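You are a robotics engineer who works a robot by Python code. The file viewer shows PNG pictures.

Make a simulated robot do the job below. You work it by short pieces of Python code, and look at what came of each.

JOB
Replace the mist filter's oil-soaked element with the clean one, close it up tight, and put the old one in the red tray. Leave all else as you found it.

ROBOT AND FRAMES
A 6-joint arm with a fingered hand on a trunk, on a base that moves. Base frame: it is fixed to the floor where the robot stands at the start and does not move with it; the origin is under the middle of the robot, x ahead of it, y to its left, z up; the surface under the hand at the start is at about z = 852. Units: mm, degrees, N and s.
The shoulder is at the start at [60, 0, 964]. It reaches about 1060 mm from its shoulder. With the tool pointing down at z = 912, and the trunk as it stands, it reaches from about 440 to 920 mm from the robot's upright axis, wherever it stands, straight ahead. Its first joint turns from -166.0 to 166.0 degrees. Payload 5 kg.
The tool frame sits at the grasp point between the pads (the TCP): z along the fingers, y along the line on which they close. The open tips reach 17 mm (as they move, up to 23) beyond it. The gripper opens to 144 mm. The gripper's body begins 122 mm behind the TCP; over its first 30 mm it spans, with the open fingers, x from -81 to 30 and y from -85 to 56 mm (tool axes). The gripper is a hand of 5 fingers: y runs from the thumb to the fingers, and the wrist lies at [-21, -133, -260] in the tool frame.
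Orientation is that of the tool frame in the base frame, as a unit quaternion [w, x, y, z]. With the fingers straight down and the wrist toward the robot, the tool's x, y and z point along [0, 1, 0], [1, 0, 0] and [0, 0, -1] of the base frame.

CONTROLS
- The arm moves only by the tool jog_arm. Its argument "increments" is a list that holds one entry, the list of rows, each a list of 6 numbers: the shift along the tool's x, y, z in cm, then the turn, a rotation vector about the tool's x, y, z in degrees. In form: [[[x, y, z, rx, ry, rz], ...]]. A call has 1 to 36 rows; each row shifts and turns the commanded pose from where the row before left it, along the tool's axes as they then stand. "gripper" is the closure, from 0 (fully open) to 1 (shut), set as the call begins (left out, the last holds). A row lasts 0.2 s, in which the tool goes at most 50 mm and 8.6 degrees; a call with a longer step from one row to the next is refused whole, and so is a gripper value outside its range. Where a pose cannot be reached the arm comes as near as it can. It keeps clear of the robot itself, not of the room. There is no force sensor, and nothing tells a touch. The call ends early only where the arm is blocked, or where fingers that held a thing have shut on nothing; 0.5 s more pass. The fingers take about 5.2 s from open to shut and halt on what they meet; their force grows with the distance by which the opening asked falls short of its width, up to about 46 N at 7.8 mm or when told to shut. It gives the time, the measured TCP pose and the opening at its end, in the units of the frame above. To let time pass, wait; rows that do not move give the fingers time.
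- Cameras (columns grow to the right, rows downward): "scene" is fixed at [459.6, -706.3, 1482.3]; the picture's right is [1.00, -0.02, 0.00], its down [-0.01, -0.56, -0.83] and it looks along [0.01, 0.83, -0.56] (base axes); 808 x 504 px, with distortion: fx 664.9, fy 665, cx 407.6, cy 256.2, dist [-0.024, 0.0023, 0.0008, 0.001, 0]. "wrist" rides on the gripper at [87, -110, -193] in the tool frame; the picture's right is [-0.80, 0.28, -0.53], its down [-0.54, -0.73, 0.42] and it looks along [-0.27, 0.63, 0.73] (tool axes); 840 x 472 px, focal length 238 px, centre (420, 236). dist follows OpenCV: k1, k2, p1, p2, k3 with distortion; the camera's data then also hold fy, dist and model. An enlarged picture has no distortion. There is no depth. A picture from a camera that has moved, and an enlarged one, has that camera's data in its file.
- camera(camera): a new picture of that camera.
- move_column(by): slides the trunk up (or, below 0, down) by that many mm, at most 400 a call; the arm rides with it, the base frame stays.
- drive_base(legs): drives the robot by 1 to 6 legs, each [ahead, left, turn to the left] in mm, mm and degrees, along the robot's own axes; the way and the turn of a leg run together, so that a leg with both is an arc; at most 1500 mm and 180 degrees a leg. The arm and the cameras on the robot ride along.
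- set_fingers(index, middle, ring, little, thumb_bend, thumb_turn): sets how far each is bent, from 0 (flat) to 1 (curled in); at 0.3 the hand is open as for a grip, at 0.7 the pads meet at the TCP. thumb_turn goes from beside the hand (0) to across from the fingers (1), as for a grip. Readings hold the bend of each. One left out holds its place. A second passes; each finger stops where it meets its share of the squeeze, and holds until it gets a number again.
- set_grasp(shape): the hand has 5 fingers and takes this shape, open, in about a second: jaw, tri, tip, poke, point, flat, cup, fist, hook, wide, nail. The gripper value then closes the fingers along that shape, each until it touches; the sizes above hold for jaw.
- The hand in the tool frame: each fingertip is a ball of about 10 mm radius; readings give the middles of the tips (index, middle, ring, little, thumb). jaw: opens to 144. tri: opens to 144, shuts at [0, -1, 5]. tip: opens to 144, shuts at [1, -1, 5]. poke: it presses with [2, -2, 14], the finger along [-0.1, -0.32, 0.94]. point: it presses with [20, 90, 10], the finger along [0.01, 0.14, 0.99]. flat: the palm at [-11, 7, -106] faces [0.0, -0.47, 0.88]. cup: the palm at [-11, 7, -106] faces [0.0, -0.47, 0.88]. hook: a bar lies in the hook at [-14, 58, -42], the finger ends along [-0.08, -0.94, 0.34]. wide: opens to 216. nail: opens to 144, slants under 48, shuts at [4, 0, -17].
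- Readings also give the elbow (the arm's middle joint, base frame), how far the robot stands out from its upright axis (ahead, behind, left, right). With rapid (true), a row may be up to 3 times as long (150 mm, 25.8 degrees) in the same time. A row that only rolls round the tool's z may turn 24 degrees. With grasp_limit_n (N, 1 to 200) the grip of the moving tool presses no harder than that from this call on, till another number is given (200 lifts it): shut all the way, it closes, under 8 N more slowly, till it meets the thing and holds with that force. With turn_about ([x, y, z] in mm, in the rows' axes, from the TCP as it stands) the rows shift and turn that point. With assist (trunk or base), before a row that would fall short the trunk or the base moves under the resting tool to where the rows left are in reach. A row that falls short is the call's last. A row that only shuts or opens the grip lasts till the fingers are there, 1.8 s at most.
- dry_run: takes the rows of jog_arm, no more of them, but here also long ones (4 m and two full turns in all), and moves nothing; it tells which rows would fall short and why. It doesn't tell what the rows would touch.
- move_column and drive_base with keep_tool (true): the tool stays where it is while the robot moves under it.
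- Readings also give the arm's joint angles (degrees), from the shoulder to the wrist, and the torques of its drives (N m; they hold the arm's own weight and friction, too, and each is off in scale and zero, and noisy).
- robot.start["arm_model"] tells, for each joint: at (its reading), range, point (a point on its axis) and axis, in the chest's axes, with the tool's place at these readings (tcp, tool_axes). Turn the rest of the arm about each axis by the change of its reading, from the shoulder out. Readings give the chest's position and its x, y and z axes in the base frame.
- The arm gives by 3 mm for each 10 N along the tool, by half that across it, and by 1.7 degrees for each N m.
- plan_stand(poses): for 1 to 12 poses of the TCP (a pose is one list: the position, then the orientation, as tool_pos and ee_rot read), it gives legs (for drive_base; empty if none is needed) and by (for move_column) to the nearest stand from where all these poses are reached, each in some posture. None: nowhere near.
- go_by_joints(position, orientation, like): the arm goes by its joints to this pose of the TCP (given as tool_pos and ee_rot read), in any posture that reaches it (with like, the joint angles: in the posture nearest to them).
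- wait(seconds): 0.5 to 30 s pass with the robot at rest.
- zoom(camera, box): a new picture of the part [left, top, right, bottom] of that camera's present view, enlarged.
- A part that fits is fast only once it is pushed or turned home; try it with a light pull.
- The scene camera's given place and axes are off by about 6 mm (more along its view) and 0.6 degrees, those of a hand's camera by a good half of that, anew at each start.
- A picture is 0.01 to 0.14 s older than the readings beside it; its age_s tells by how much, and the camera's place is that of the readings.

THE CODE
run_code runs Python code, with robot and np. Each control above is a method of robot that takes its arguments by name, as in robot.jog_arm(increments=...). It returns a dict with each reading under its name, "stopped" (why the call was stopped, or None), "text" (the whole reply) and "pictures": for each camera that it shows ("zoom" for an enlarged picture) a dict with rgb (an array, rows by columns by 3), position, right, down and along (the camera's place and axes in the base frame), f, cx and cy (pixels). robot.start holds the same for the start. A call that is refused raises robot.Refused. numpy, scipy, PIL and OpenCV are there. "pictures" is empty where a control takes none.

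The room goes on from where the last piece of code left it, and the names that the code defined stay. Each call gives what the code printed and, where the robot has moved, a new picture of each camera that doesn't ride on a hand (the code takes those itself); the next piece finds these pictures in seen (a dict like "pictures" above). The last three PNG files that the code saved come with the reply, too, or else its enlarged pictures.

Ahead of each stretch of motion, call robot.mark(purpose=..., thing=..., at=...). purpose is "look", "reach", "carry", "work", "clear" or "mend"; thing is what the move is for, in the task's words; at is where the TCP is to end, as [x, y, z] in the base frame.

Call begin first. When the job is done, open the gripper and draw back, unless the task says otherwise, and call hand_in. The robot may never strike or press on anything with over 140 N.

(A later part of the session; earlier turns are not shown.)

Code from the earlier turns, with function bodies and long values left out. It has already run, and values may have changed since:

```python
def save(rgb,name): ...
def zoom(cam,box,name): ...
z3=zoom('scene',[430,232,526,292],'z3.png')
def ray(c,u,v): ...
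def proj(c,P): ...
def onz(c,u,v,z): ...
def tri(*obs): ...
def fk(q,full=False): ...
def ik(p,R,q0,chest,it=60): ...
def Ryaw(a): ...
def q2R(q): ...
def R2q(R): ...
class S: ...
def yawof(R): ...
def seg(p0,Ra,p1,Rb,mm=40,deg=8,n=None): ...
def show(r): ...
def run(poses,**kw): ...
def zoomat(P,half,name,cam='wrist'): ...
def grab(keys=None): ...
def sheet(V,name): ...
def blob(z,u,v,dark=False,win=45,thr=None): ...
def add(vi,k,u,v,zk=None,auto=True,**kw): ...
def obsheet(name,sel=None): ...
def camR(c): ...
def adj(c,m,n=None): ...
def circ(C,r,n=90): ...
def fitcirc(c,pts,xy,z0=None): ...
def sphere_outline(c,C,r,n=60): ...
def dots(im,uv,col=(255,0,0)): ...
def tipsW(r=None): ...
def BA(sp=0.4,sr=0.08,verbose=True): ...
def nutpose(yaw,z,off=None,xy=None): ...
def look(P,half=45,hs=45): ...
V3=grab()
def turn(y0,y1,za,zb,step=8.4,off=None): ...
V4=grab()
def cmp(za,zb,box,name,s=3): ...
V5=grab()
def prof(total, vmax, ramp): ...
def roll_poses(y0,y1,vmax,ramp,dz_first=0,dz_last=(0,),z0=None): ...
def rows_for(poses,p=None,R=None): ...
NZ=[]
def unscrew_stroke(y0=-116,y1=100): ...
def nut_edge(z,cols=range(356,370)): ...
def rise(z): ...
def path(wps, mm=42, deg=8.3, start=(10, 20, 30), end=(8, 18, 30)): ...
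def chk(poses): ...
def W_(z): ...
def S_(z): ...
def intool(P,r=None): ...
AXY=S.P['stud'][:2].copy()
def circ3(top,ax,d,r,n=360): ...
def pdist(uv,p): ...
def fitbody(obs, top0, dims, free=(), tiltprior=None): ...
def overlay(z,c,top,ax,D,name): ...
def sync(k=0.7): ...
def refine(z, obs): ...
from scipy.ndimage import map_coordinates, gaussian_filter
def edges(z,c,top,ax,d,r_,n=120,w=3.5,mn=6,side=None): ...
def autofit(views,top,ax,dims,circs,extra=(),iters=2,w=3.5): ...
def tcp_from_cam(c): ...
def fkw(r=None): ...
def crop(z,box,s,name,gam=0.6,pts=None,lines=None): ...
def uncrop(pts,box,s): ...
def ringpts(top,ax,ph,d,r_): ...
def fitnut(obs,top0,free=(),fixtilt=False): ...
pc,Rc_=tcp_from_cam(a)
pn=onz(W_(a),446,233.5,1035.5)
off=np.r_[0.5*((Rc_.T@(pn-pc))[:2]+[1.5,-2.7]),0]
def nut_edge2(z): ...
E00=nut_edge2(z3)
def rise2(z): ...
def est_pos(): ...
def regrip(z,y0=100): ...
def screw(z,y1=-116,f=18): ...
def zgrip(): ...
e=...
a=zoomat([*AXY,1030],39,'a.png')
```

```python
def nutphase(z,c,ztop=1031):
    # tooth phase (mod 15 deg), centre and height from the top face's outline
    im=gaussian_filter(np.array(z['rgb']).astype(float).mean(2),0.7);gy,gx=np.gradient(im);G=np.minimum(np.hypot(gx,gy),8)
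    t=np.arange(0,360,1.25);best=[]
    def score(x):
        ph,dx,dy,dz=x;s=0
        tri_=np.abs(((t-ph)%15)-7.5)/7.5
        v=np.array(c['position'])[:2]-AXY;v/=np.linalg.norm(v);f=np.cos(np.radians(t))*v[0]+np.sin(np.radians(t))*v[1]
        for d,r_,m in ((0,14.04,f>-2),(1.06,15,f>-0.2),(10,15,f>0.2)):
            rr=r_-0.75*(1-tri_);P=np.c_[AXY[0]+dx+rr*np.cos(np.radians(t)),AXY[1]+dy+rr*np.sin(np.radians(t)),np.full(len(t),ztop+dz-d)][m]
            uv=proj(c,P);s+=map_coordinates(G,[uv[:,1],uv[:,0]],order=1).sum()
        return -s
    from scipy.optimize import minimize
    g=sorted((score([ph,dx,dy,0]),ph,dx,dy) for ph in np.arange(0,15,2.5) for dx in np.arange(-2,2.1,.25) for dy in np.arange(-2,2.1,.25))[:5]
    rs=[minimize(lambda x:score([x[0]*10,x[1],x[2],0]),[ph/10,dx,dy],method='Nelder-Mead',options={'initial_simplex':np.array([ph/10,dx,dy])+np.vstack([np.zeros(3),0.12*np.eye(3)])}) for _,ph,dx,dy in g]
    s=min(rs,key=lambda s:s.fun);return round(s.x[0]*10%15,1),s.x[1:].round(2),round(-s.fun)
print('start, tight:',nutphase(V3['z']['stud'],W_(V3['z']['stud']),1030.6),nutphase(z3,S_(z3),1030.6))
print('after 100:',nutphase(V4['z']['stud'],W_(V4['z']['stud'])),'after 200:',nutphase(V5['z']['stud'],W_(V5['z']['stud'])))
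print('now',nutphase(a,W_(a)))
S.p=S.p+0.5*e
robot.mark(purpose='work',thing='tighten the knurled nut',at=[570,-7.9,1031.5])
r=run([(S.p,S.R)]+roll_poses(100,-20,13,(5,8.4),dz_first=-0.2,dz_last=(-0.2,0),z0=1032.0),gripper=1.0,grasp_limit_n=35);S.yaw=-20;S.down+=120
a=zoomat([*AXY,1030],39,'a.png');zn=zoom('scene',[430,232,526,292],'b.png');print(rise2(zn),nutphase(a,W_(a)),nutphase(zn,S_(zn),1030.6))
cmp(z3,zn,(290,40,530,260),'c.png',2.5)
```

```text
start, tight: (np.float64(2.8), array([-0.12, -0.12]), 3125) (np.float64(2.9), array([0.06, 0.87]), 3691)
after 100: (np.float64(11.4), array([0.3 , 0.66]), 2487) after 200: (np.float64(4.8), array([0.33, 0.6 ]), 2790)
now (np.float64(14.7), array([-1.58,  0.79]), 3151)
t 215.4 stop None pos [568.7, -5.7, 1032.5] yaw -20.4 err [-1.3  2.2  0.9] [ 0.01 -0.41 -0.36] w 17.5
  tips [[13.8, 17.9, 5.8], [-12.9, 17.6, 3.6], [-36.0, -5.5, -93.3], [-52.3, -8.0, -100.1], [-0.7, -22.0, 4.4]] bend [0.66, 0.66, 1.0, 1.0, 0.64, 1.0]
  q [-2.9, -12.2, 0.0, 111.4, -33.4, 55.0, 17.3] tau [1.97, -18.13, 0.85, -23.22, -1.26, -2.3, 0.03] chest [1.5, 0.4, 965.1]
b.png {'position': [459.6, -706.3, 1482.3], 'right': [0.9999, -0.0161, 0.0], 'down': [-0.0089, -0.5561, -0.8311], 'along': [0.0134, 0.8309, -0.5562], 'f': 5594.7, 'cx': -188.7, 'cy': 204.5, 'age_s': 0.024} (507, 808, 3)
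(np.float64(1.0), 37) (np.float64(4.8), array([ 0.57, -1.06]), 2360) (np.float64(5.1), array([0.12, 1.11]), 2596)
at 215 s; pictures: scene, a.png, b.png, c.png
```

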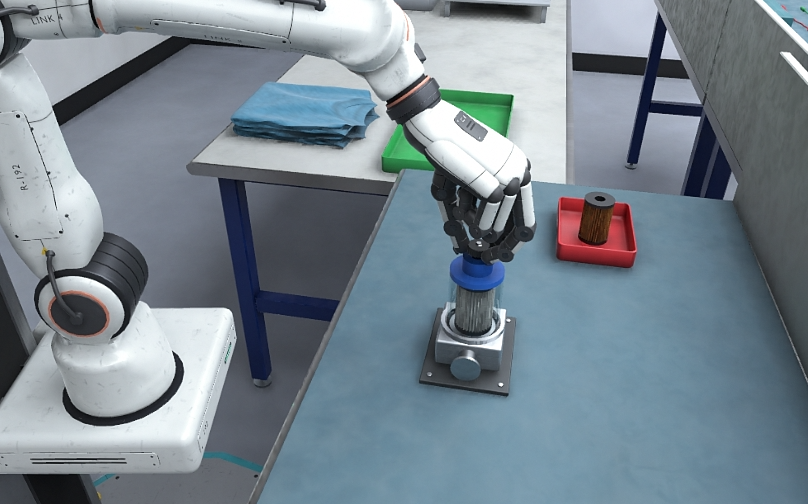

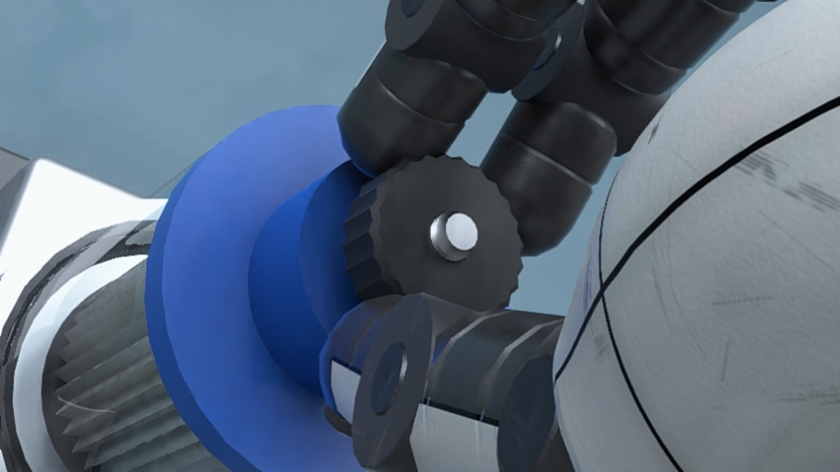

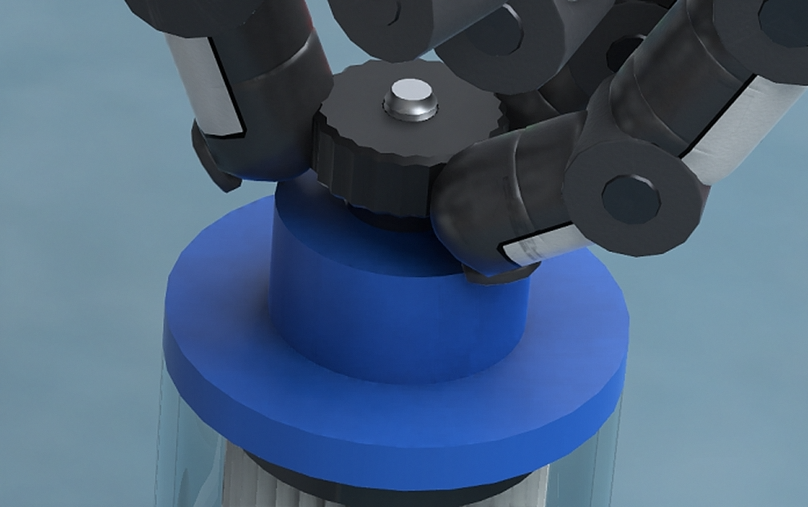

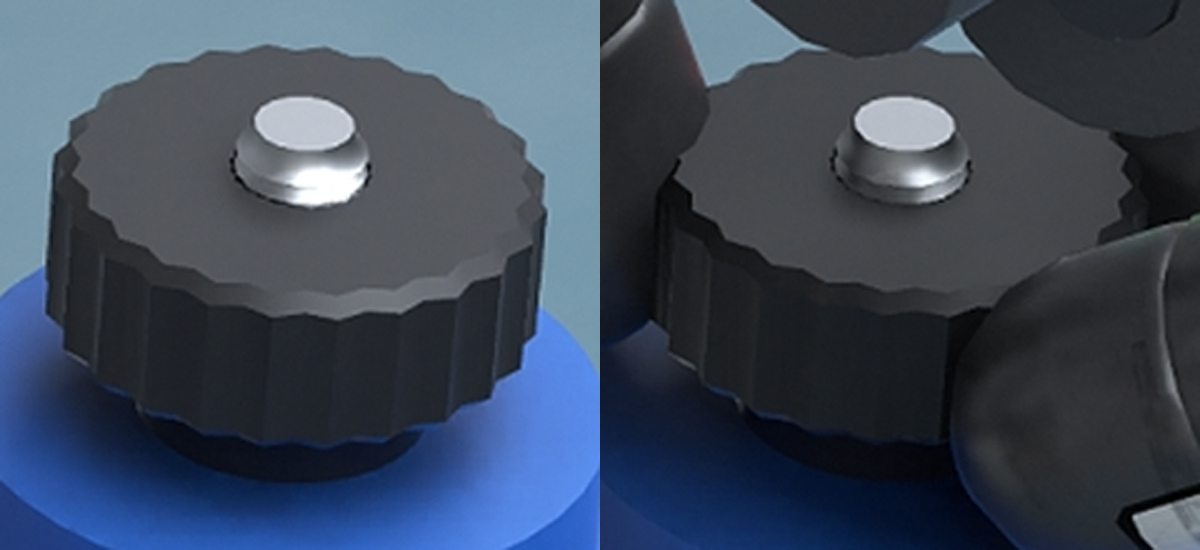

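```python
def step(d,f=None,z=None):
    z=S.p[2] if z is None else z
    kw={} if f is None else {'grasp_limit_n':f}
    r=run(turn(S.yaw,S.yaw-d,S.p[2],z,step=7.6),**kw);S.yaw-=d;S.down+=d
    a=zoomat([*AXY,1030],39,'a.png');zn=robot.zoom(camera='scene',box=[430,232,526,292])['pictures']['zoom'];save(zn['rgb'],'b.png')
    print('yaw',S.yaw,'wrist',nutphase(a,W_(a)),'scene',nutphase(zn,S_(zn),1030.6));return a,zn
a,zn=step(37.5)
```

```text
t 216.7 stop None pos [569.8, -6.6, 1032.1] yaw -57.7 err [-0.2  1.3  0.5] [-0.05 -0.25 -0.2 ] w 17.9
  tips [[13.6, 17.6, 5.5], [-12.9, 17.6, 3.6], [-36.0, -5.5, -93.3], [-52.3, -8.0, -100.1], [-0.7, -22.0, 4.4]] bend [0.66, 0.67, 1.0, 1.0, 0.63, 1.0]
  q [-12.7, -3.6, 0.0, 102.9, -61.2, 83.6, 56.1] tau [1.65, -21.63, 0.85, -21.22, -2.49, -1.46, 0.08] chest [1.9, 0.5, 965.1]
yaw -57.5 wrist (np.float64(12.0), array([ 0.98, -0.15]), 2668) scene (np.float64(12.2), array([0.08, 0.97]), 2389)
at 217 s; pictures: scene, a.png, b.png
```

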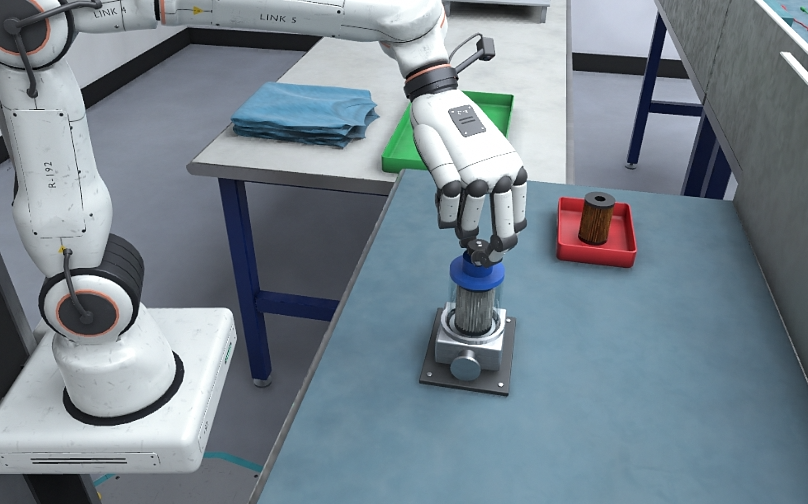

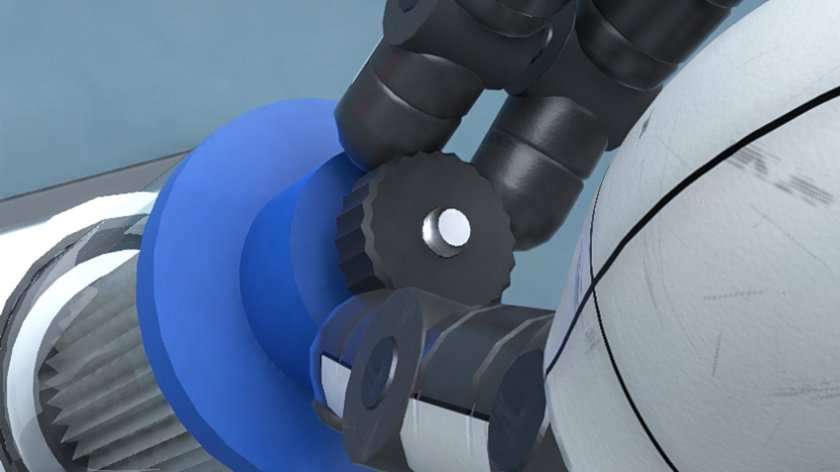

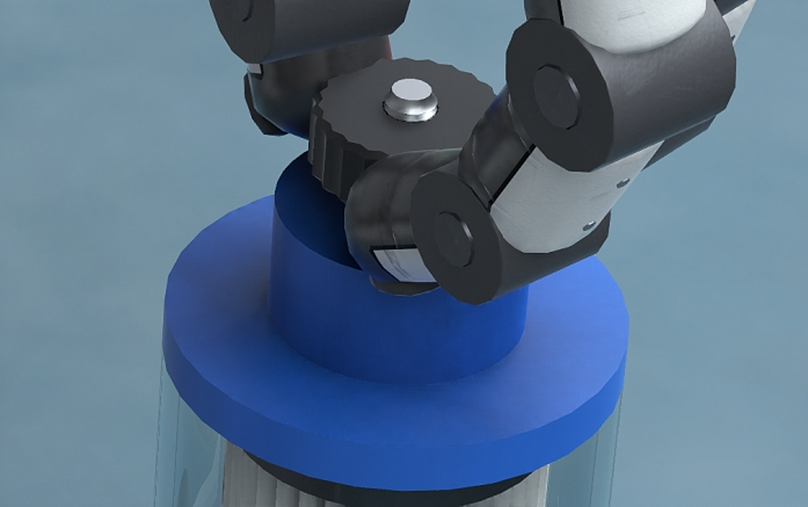

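```python
a,zn=step(34)
```

```text
t 218.0 stop None pos [570.6, -4.8, 1031.5] yaw -91.8 err [ 0.6  3.1 -0.1] [-0.35 -0.22 -0.33] w 18.1
  tips [[13.3, 18.5, 4.8], [-13.6, 18.5, 4.7], [-36.0, -5.5, -93.3], [-52.3, -8.0, -100.1], [-0.7, -22.0, 4.4]] bend [0.66, 0.66, 1.0, 1.0, 0.63, 1.0]
  q [-14.6, 9.1, 0.0, 88.5, -73.3, 114.3, 70.1] tau [2.68, -25.75, 0.87, -18.53, -2.61, -1.0, 0.22] chest [0.8, 1.3, 963.8]
yaw -91.5 wrist (np.float64(9.5), array([-0.98, -1.56]), 2744) scene (np.float64(8.6), array([-1.86,  2.48]), 1476)
at 218 s; pictures: scene, a.png, b.png
```

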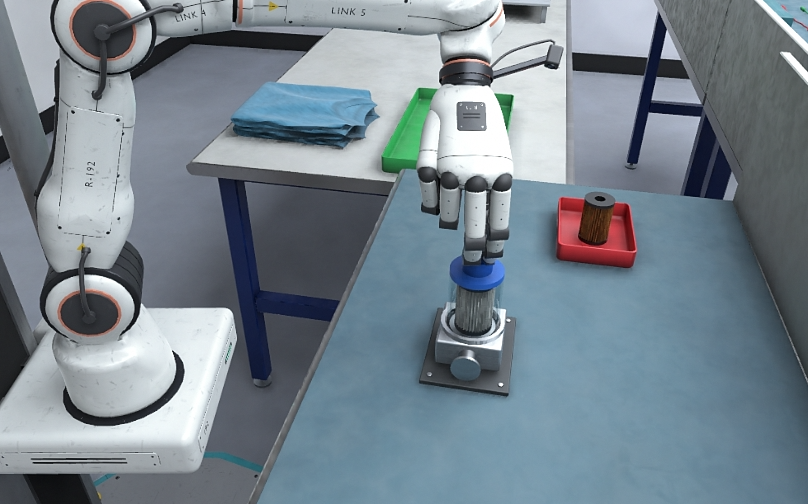

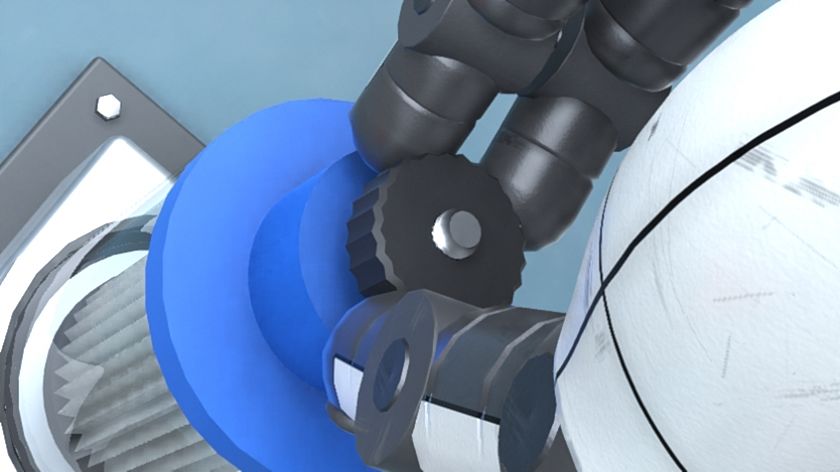

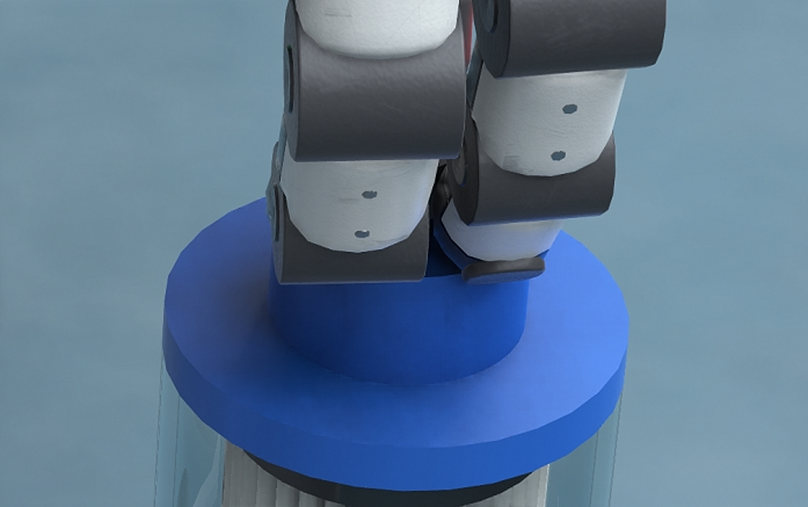

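```python
S.p=S.p+[0,0.8,0]
a,zn=step(24.5)
```

```text
t 219.1 stop None pos [570.9, -5.2, 1031.5] yaw -116.0 err [ 0.9  2.7 -0.1] [-0.41 -0.26 -0.02] w 18.0
  tips [[12.5, 17.5, 4.6], [-13.6, 18.5, 4.7], [-36.0, -5.5, -93.3], [-52.3, -8.0, -100.1], [-2.5, -21.9, 3.4]] bend [0.66, 0.66, 1.0, 1.0, 0.63, 1.0]
  q [-12.7, 18.3, 0.0, 76.6, -82.2, 137.6, 73.1] tau [3.49, -29.2, 0.56, -16.99, -2.24, -0.35, 0.17] chest [1.3, 1.3, 963.8]
yaw -116.0 wrist (np.float64(4.0), array([-0.81, -0.26]), 2670) scene (np.float64(9.5), array([ 1.8 , -2.32]), 1835)
at 219 s; pictures: scene, a.png, b.png
```

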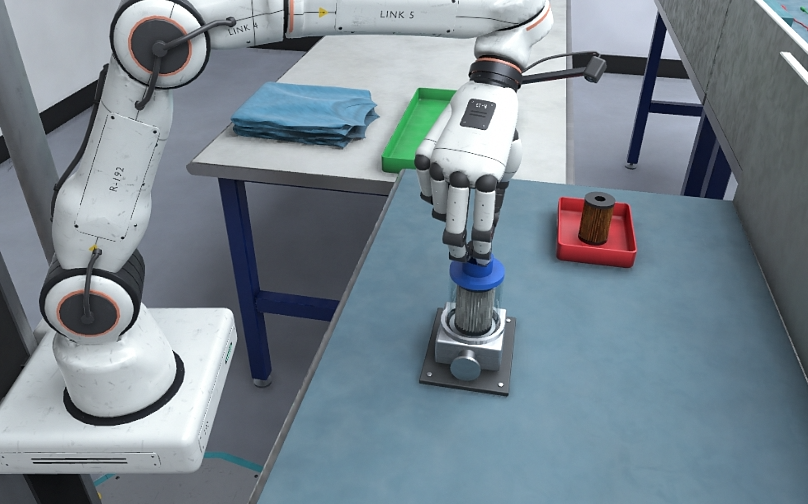

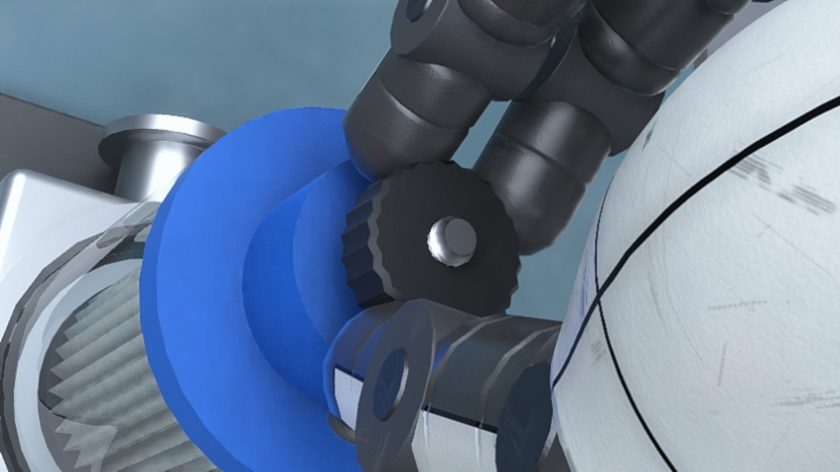

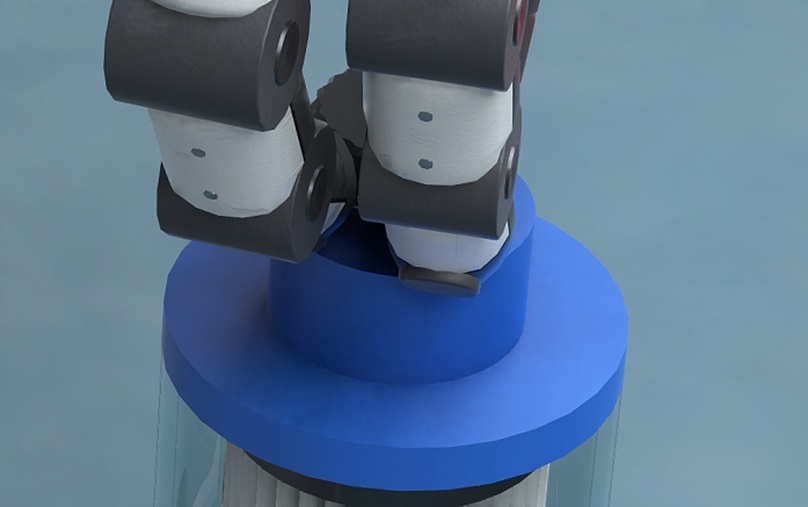

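```python
r,h,e=regrip(1031.8,y0=0)
zn=NZ[-1][1];a=zoomat([*AXY,1030],39,None);print(nutphase(a,W_(a)),nutphase(zn,S_(zn),1030.6));zprev=zn
S.p=S.p+0.5*e
robot.mark(purpose='work',thing='tighten the knurled nut',at=[570,-7.9,1031.6])
r=run([(S.p,S.R)]+turn(0,-25,1031.8,1031.6,step=6.3),gripper=1.0,grasp_limit_n=38);S.yaw=-25
a=zoomat([*AXY,1030],39,'a.png');zn=zoom('scene',[430,232,526,292],'b.png');print(nutphase(a,W_(a)),nutphase(zn,S_(zn),1030.6))
cmp(zprev,zn,(290,40,530,260),'c.png',2.5)
```

```text
t 222.6 stop None pos [569.7, -7.5, 1032.3] yaw -0.3 err [-0.3  0.4  0.5] [ 0.    0.   -0.32] w 46.4
  tips [[11.1, 32.0, 5.7], [-13.1, 33.3, 4.5], [-35.0, -9.9, -78.4], [-52.0, -11.8, -88.5], [-0.3, -33.2, 4.2]] bend [0.57, 0.58, 0.95, 0.96, 0.57, 1.0]
  q [4.4, -11.8, 0.0, 110.8, -10.0, 51.5, -19.3] tau [1.09, -17.26, 0.95, -20.9, 0.27, -1.29, -0.1] chest [0.3, 0.9, 963.8]
down 1512.0 expected px -1.9 measured (np.float64(0.0), 59) pos err [-0.05 -0.34  0.44]
(np.float64(4.3), array([ 0.13, -0.11]), 3104) (np.float64(4.5), array([0.05, 0.82]), 3566)
t 225.4 stop None pos [569.4, -6.6, 1032.7] yaw -25.1 err [-0.6  1.3  1.1] [-0.04 -0.16 -0.07] w 17.6
  tips [[12.7, 17.8, 4.9], [-14.5, 14.8, 4.4], [-35.2, -8.3, -91.7], [-52.1, -8.4, -100.0], [-4.0, -21.9, 3.7]] bend [0.66, 0.68, 1.0, 1.0, 0.63, 1.0]
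  q [-4.4, -11.5, 0.0, 110.6, -38.2, 58.1, 23.9] tau [1.32, -16.36, 0.65, -19.97, -0.74, -1.17, 0.04] chest [0.1, 0.5, 963.6]
b.png {'position': [459.6, -706.3, 1482.3], 'right': [0.9999, -0.0161, 0.0], 'down': [-0.0089, -0.5561, -0.8311], 'along': [0.0134, 0.8309, -0.5562], 'f': 5594.7, 'cx': -188.7, 'cy': 204.5, 'age_s': 0.031} (507, 808, 3)
(np.float64(6.0), array([-0.52,  0.6 ]), 2303) (np.float64(5.6), array([-0.04,  0.66]), 2377)
at 225 s; pictures: scene, a.png, b.png, c.png
```

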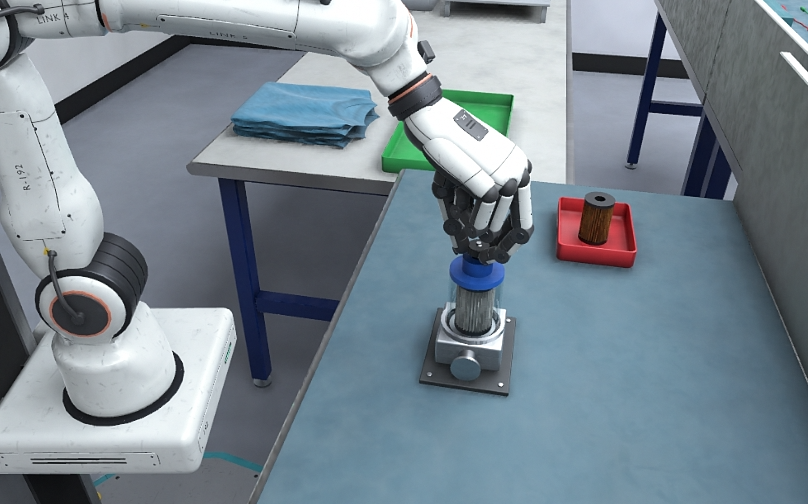

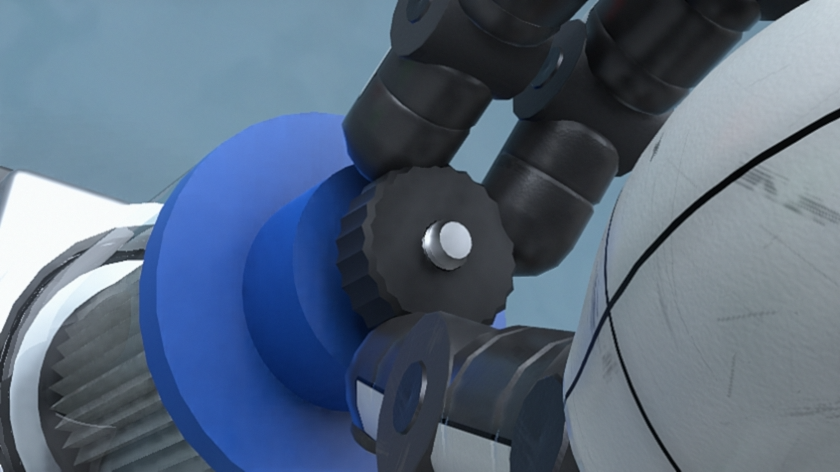

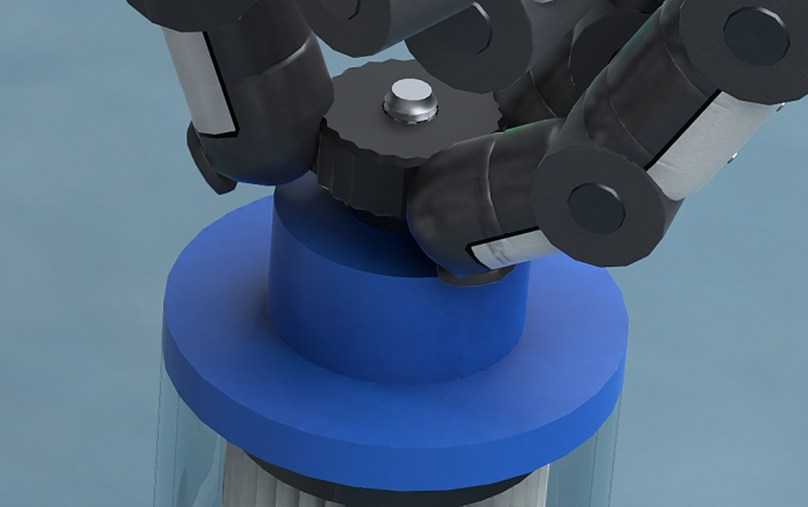

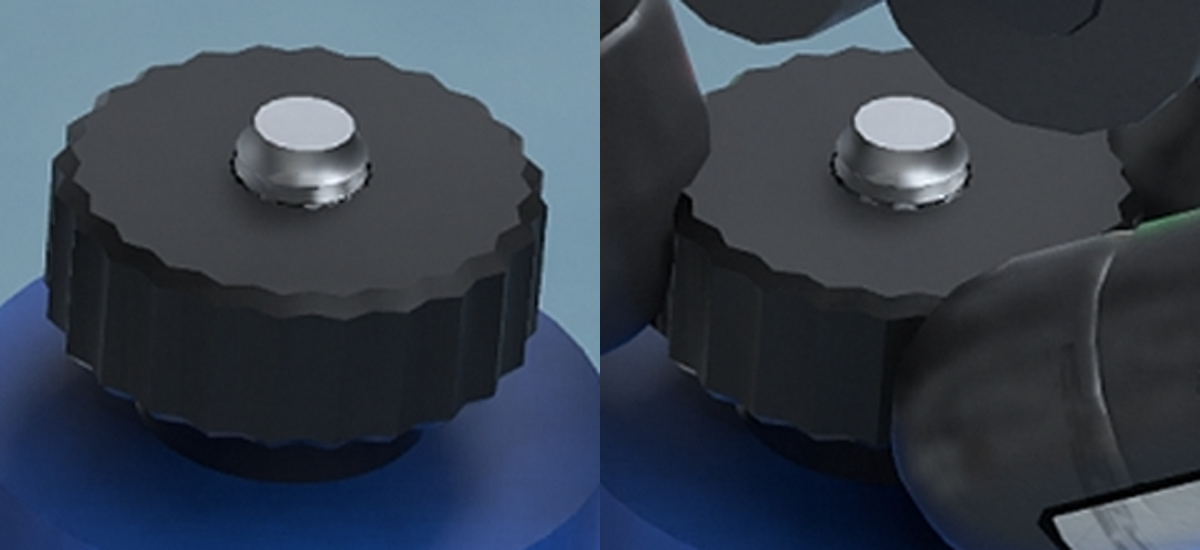

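```python
a,zn=step(11)
```

```text
t 226.2 stop None pos [569.4, -6.9, 1032.7] yaw -36.0 err [-0.6  1.   1.1] [ 0.16 -0.56  0.  ] w 16.8
  tips [[12.7, 17.8, 4.9], [-13.1, 15.4, 5.2], [-35.9, -5.8, -93.2], [-52.7, -8.2, -100.2], [-5.1, -22.0, 3.1]] bend [0.66, 0.68, 1.0, 1.0, 0.63, 1.0]
  q [-7.7, -9.8, 0.0, 109.1, -47.9, 65.1, 38.0] tau [1.56, -16.94, 0.83, -19.89, -1.32, -1.23, 0.13] chest [0.0, 0.5, 963.6]
yaw -36 wrist (np.float64(14.6), array([-1.34, -0.32]), 2425) scene (np.float64(14.6), array([0.04, 0.56]), 2115)
at 226 s; pictures: scene, a.png, b.png
```

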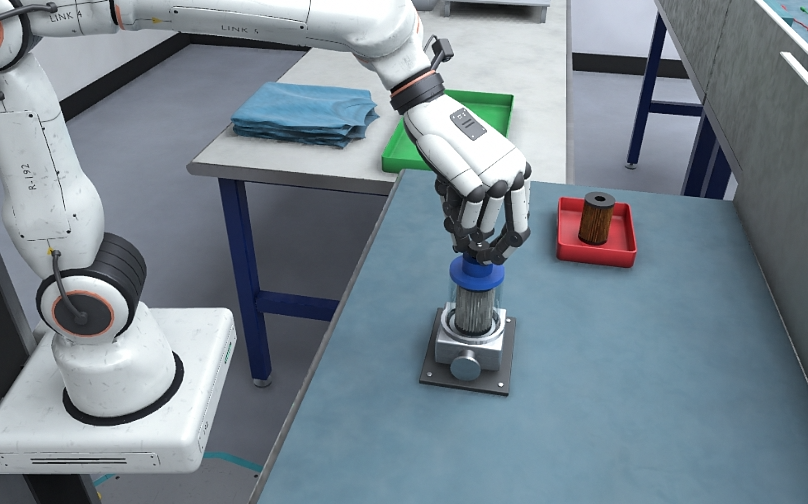

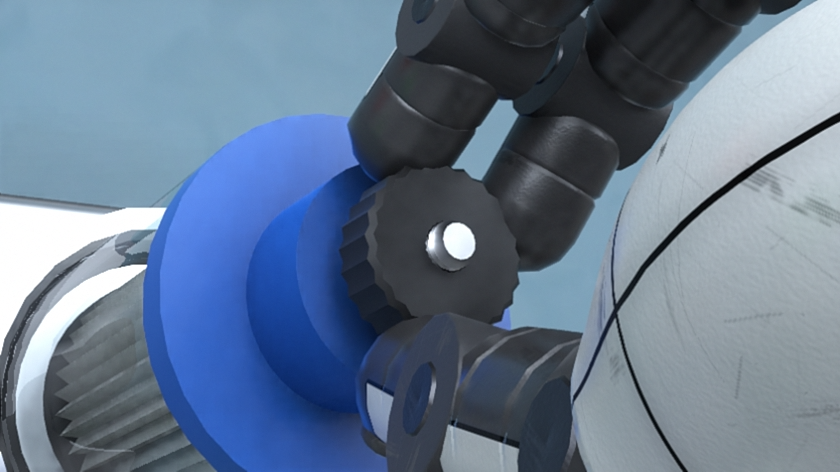

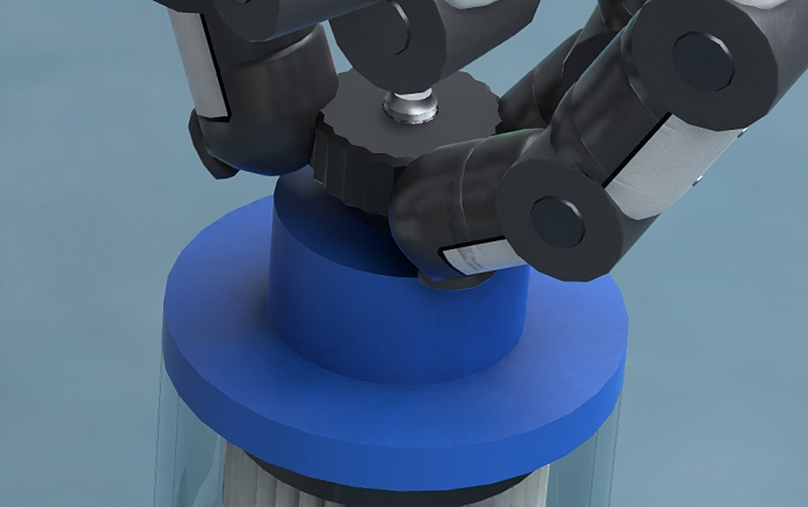

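```python
a,zn=step(14,f=46)
```

```text
t 227.2 stop None pos [567.9, -8.7, 1033.5] yaw -49.9 err [-2.1 -0.8  1.9] [-0.43 -0.16  0.13] w 14.7
  tips [[15.8, 15.7, 4.3], [-11.9, 14.4, 4.7], [-35.9, -5.8, -93.2], [-52.7, -8.2, -100.2], [-5.9, -21.0, 3.3]] bend [0.67, 0.68, 1.0, 1.0, 0.63, 1.0]
  q [-11.2, -6.0, 0.0, 105.4, -57.5, 77.1, 50.3] tau [0.05, -18.38, 0.88, -20.03, -1.35, -1.48, 0.38] chest [-0.3, 0.4, 963.6]
yaw -50 wrist (np.float64(9.7), array([0.54, 0.68]), 2582) scene (np.float64(9.4), array([0.11, 0.56]), 2470)
at 227 s; pictures: scene, a.png, b.png
```

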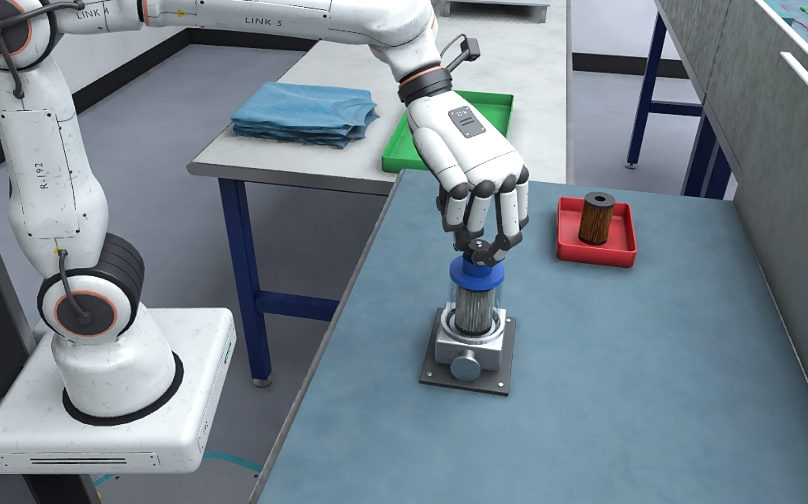

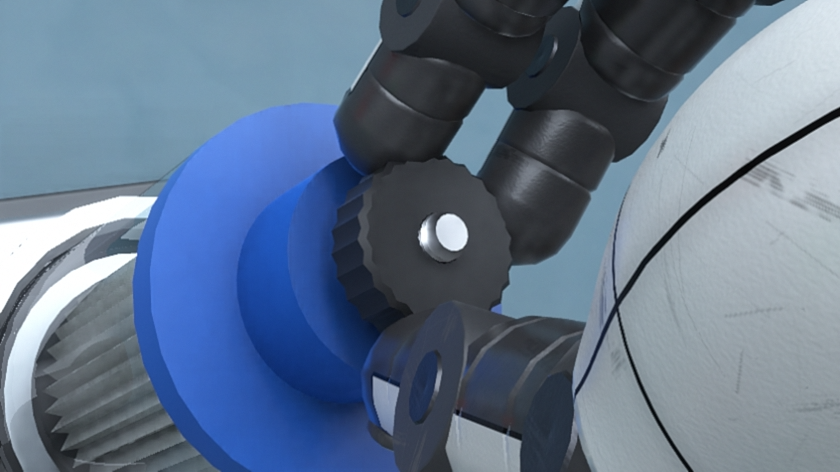

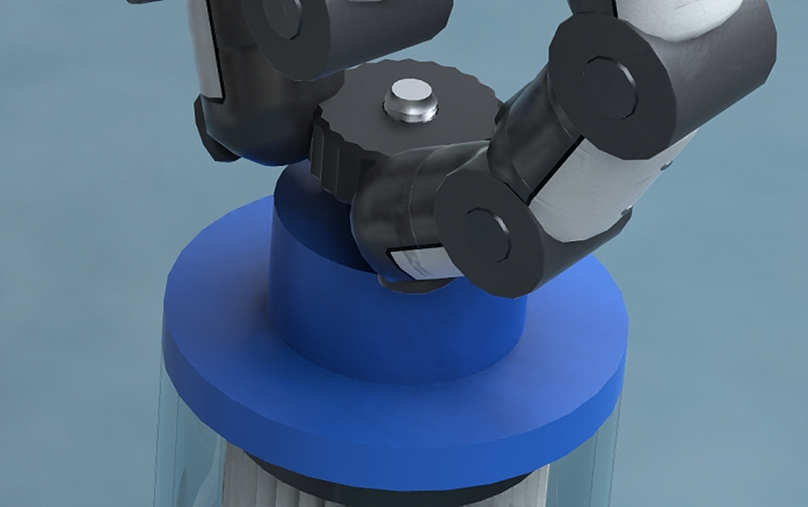

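```python
a,zn=step(13)
```

```text
t 228.0 stop None pos [566.4, -8.7, 1033.4] yaw -62.9 err [-3.6 -0.8  1.8] [-0.03 -0.36  0.07] w 13.3
  tips [[16.3, 17.8, 5.7], [-11.9, 11.9, 4.0], [-35.9, -5.8, -93.2], [-52.7, -8.2, -100.2], [-6.4, -20.3, 3.5]] bend [0.66, 0.7, 1.0, 1.0, 0.63, 1.0]
  q [-13.2, -2.2, 0.0, 101.5, -63.4, 88.1, 58.9] tau [-0.86, -18.01, 0.69, -21.59, -1.57, -2.15, 0.81] chest [-0.2, 0.2, 965.0]
yaw -63 wrist (np.float64(4.0), array([-1.31,  0.49]), 2345) scene (np.float64(4.1), array([0.02, 0.49]), 1656)
at 228 s; pictures: scene, a.png, b.png
```

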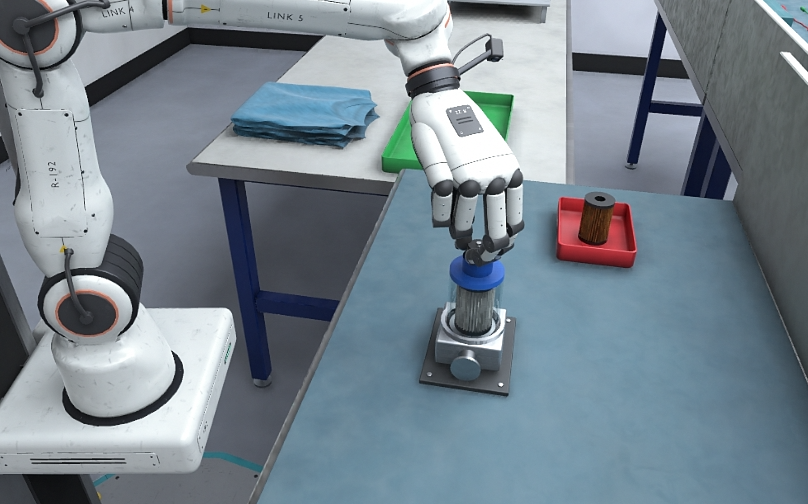

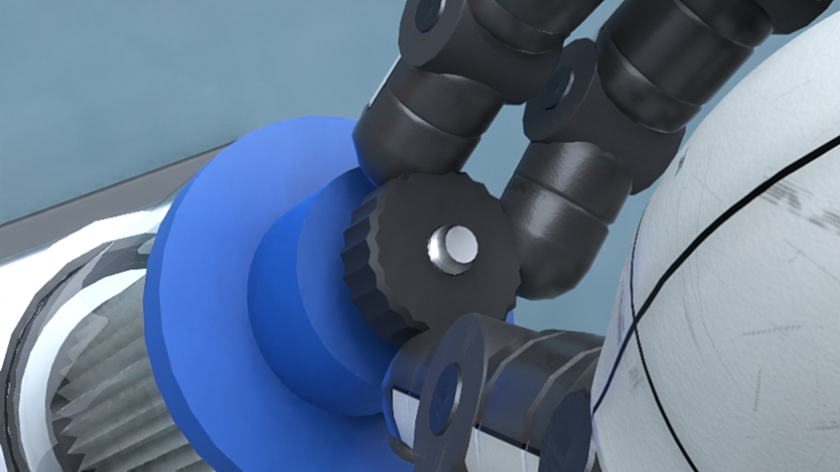

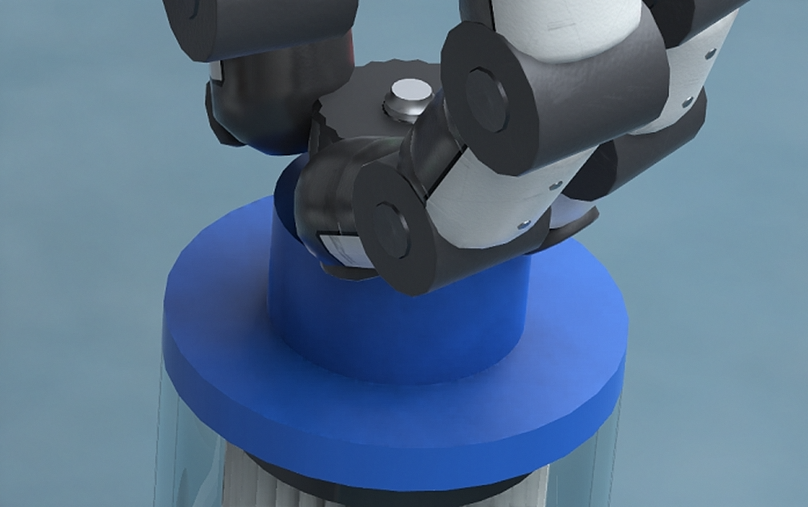

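```python
robot.mark(purpose='clear',thing='closed mist filter',at=[470,-170,1130])
r=run([(S.p,S.R)],gripper=0.66)
a=zoomat([*AXY,1030],39,'a.png');print(nutphase(a,W_(a)))
P=path([[*AXY,1075,-63],[535,-60,1120,-50],[470,-170,1130,-25]]);chk(P)
r=run(P,gripper=0.0)
zn=zoom('scene',[430,232,526,292],'b.png');print(nutphase(zn,S_(zn),1030.6))
zf=zoom('scene',[400,170,680,400],'c.png');a=zoomat([*AXY,960],110,'a.png')
```

```text
t 229.7 stop None pos [569.4, -8.0, 1032.4] yaw -63.3 err [-0.6 -0.1  0.8] [-0.08 -0.14 -0.29] w 51.0
  tips [[13.0, 35.1, 6.7], [-13.2, 34.4, 6.3], [-35.6, -9.0, -79.7], [-52.1, -11.1, -89.4], [-0.3, -36.0, 4.3]] bend [0.56, 0.56, 0.96, 0.97, 0.55, 1.0]
  q [-13.3, -1.5, 0.0, 100.7, -63.6, 88.8, 58.8] tau [0.42, -21.19, 1.04, -18.18, -1.7, -0.72, -0.04] chest [-0.3, -0.1, 962.7]
(np.float64(4.4), array([-0.78, -0.74]), 3314)
10 every row is in reach
t 232.9 stop None pos [470.6, -171.2, 1129.2] yaw -25.3 err [ 0.6 -1.2 -0.8] [-0.1  -0.06 -0.32] w 142.6
  tips [[12.0, 79.7, 4.2], [-11.7, 81.6, 4.7], [-36.4, -9.9, -79.1], [-50.7, -11.0, -88.6], [-0.5, -82.4, 2.7]] bend [0.3, 0.3, 0.95, 0.96, 0.3, 0.97]
  q [25.2, -21.6, 0.0, 105.6, -19.1, 69.1, -18.9] tau [0.09, -12.88, 0.74, -20.03, 0.12, -1.34, -0.07] chest [-0.8, -0.5, 962.7]
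b.png {'position': [459.6, -706.3, 1482.3], 'right': [0.9999, -0.0161, 0.0], 'down': [-0.0089, -0.5561, -0.8311], 'along': [0.0134, 0.8309, -0.5562], 'f': 5594.7, 'cx': -188.7, 'cy': 204.5, 'age_s': 0.025} (507, 808, 3)
(np.float64(9.4), array([-2.12, -2.76]), 1131)
c.png {'position': [459.6, -706.3, 1482.3], 'right': [0.9999, -0.0161, 0.0], 'down': [-0.0089, -0.5561, -0.8311], 'along': [0.0134, 0.8309, -0.5562], 'f': 1459.1, 'cx': 112.3, 'cy': 190.0, 'age_s': 0.025} (507, 808, 3)
at 233 s; pictures: scene, b.png, c.png, a.png
```

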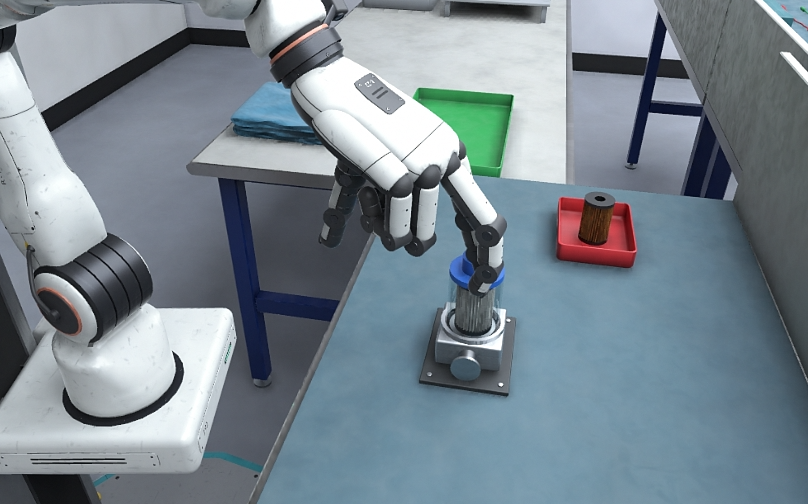

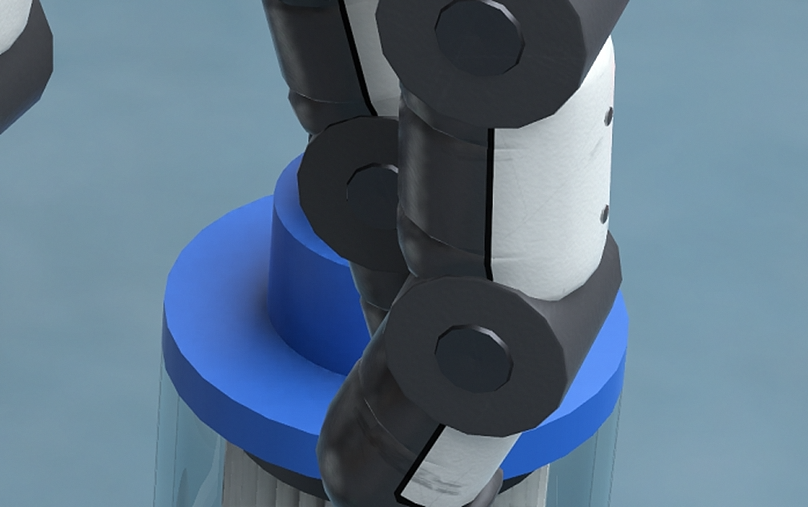

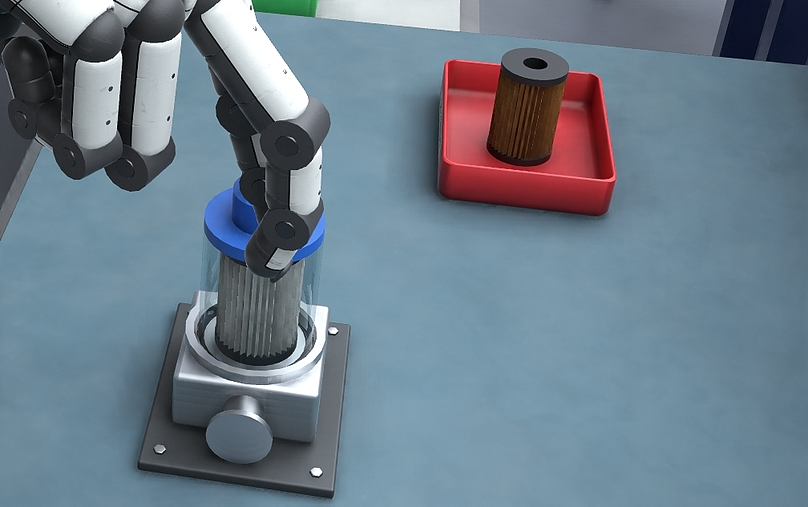

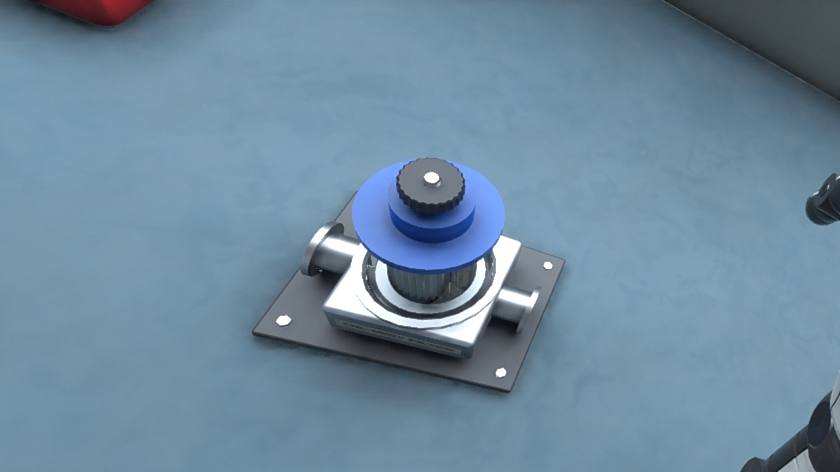

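```python
a=zoomat([*AXY,1025],39,'a.png');print(nutphase(a,W_(a),1030.4))
print(np.linalg.norm(tipsW()-np.r_[AXY,1030],axis=1))
```

```text
(np.float64(4.5), array([1.37, 0.33]), 3767)
[210.59 231.29 289.81 306.95 236.91]
at 233 s; pictures: a.png
```

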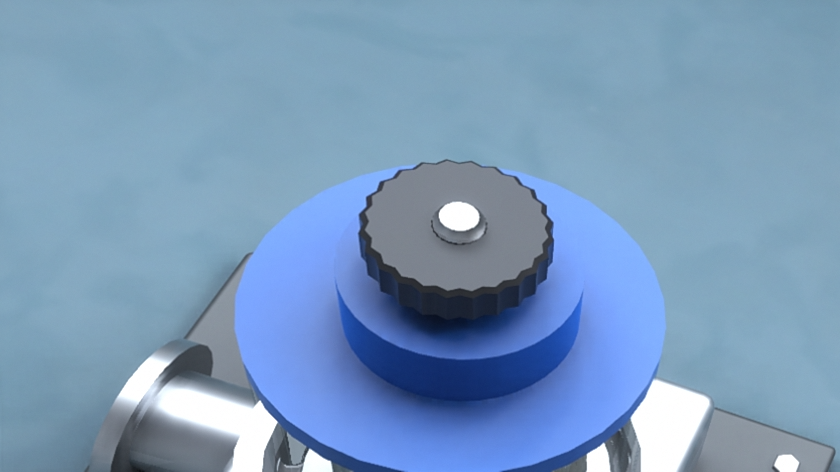

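Request:
hand_in()

```text
Handed in.
```

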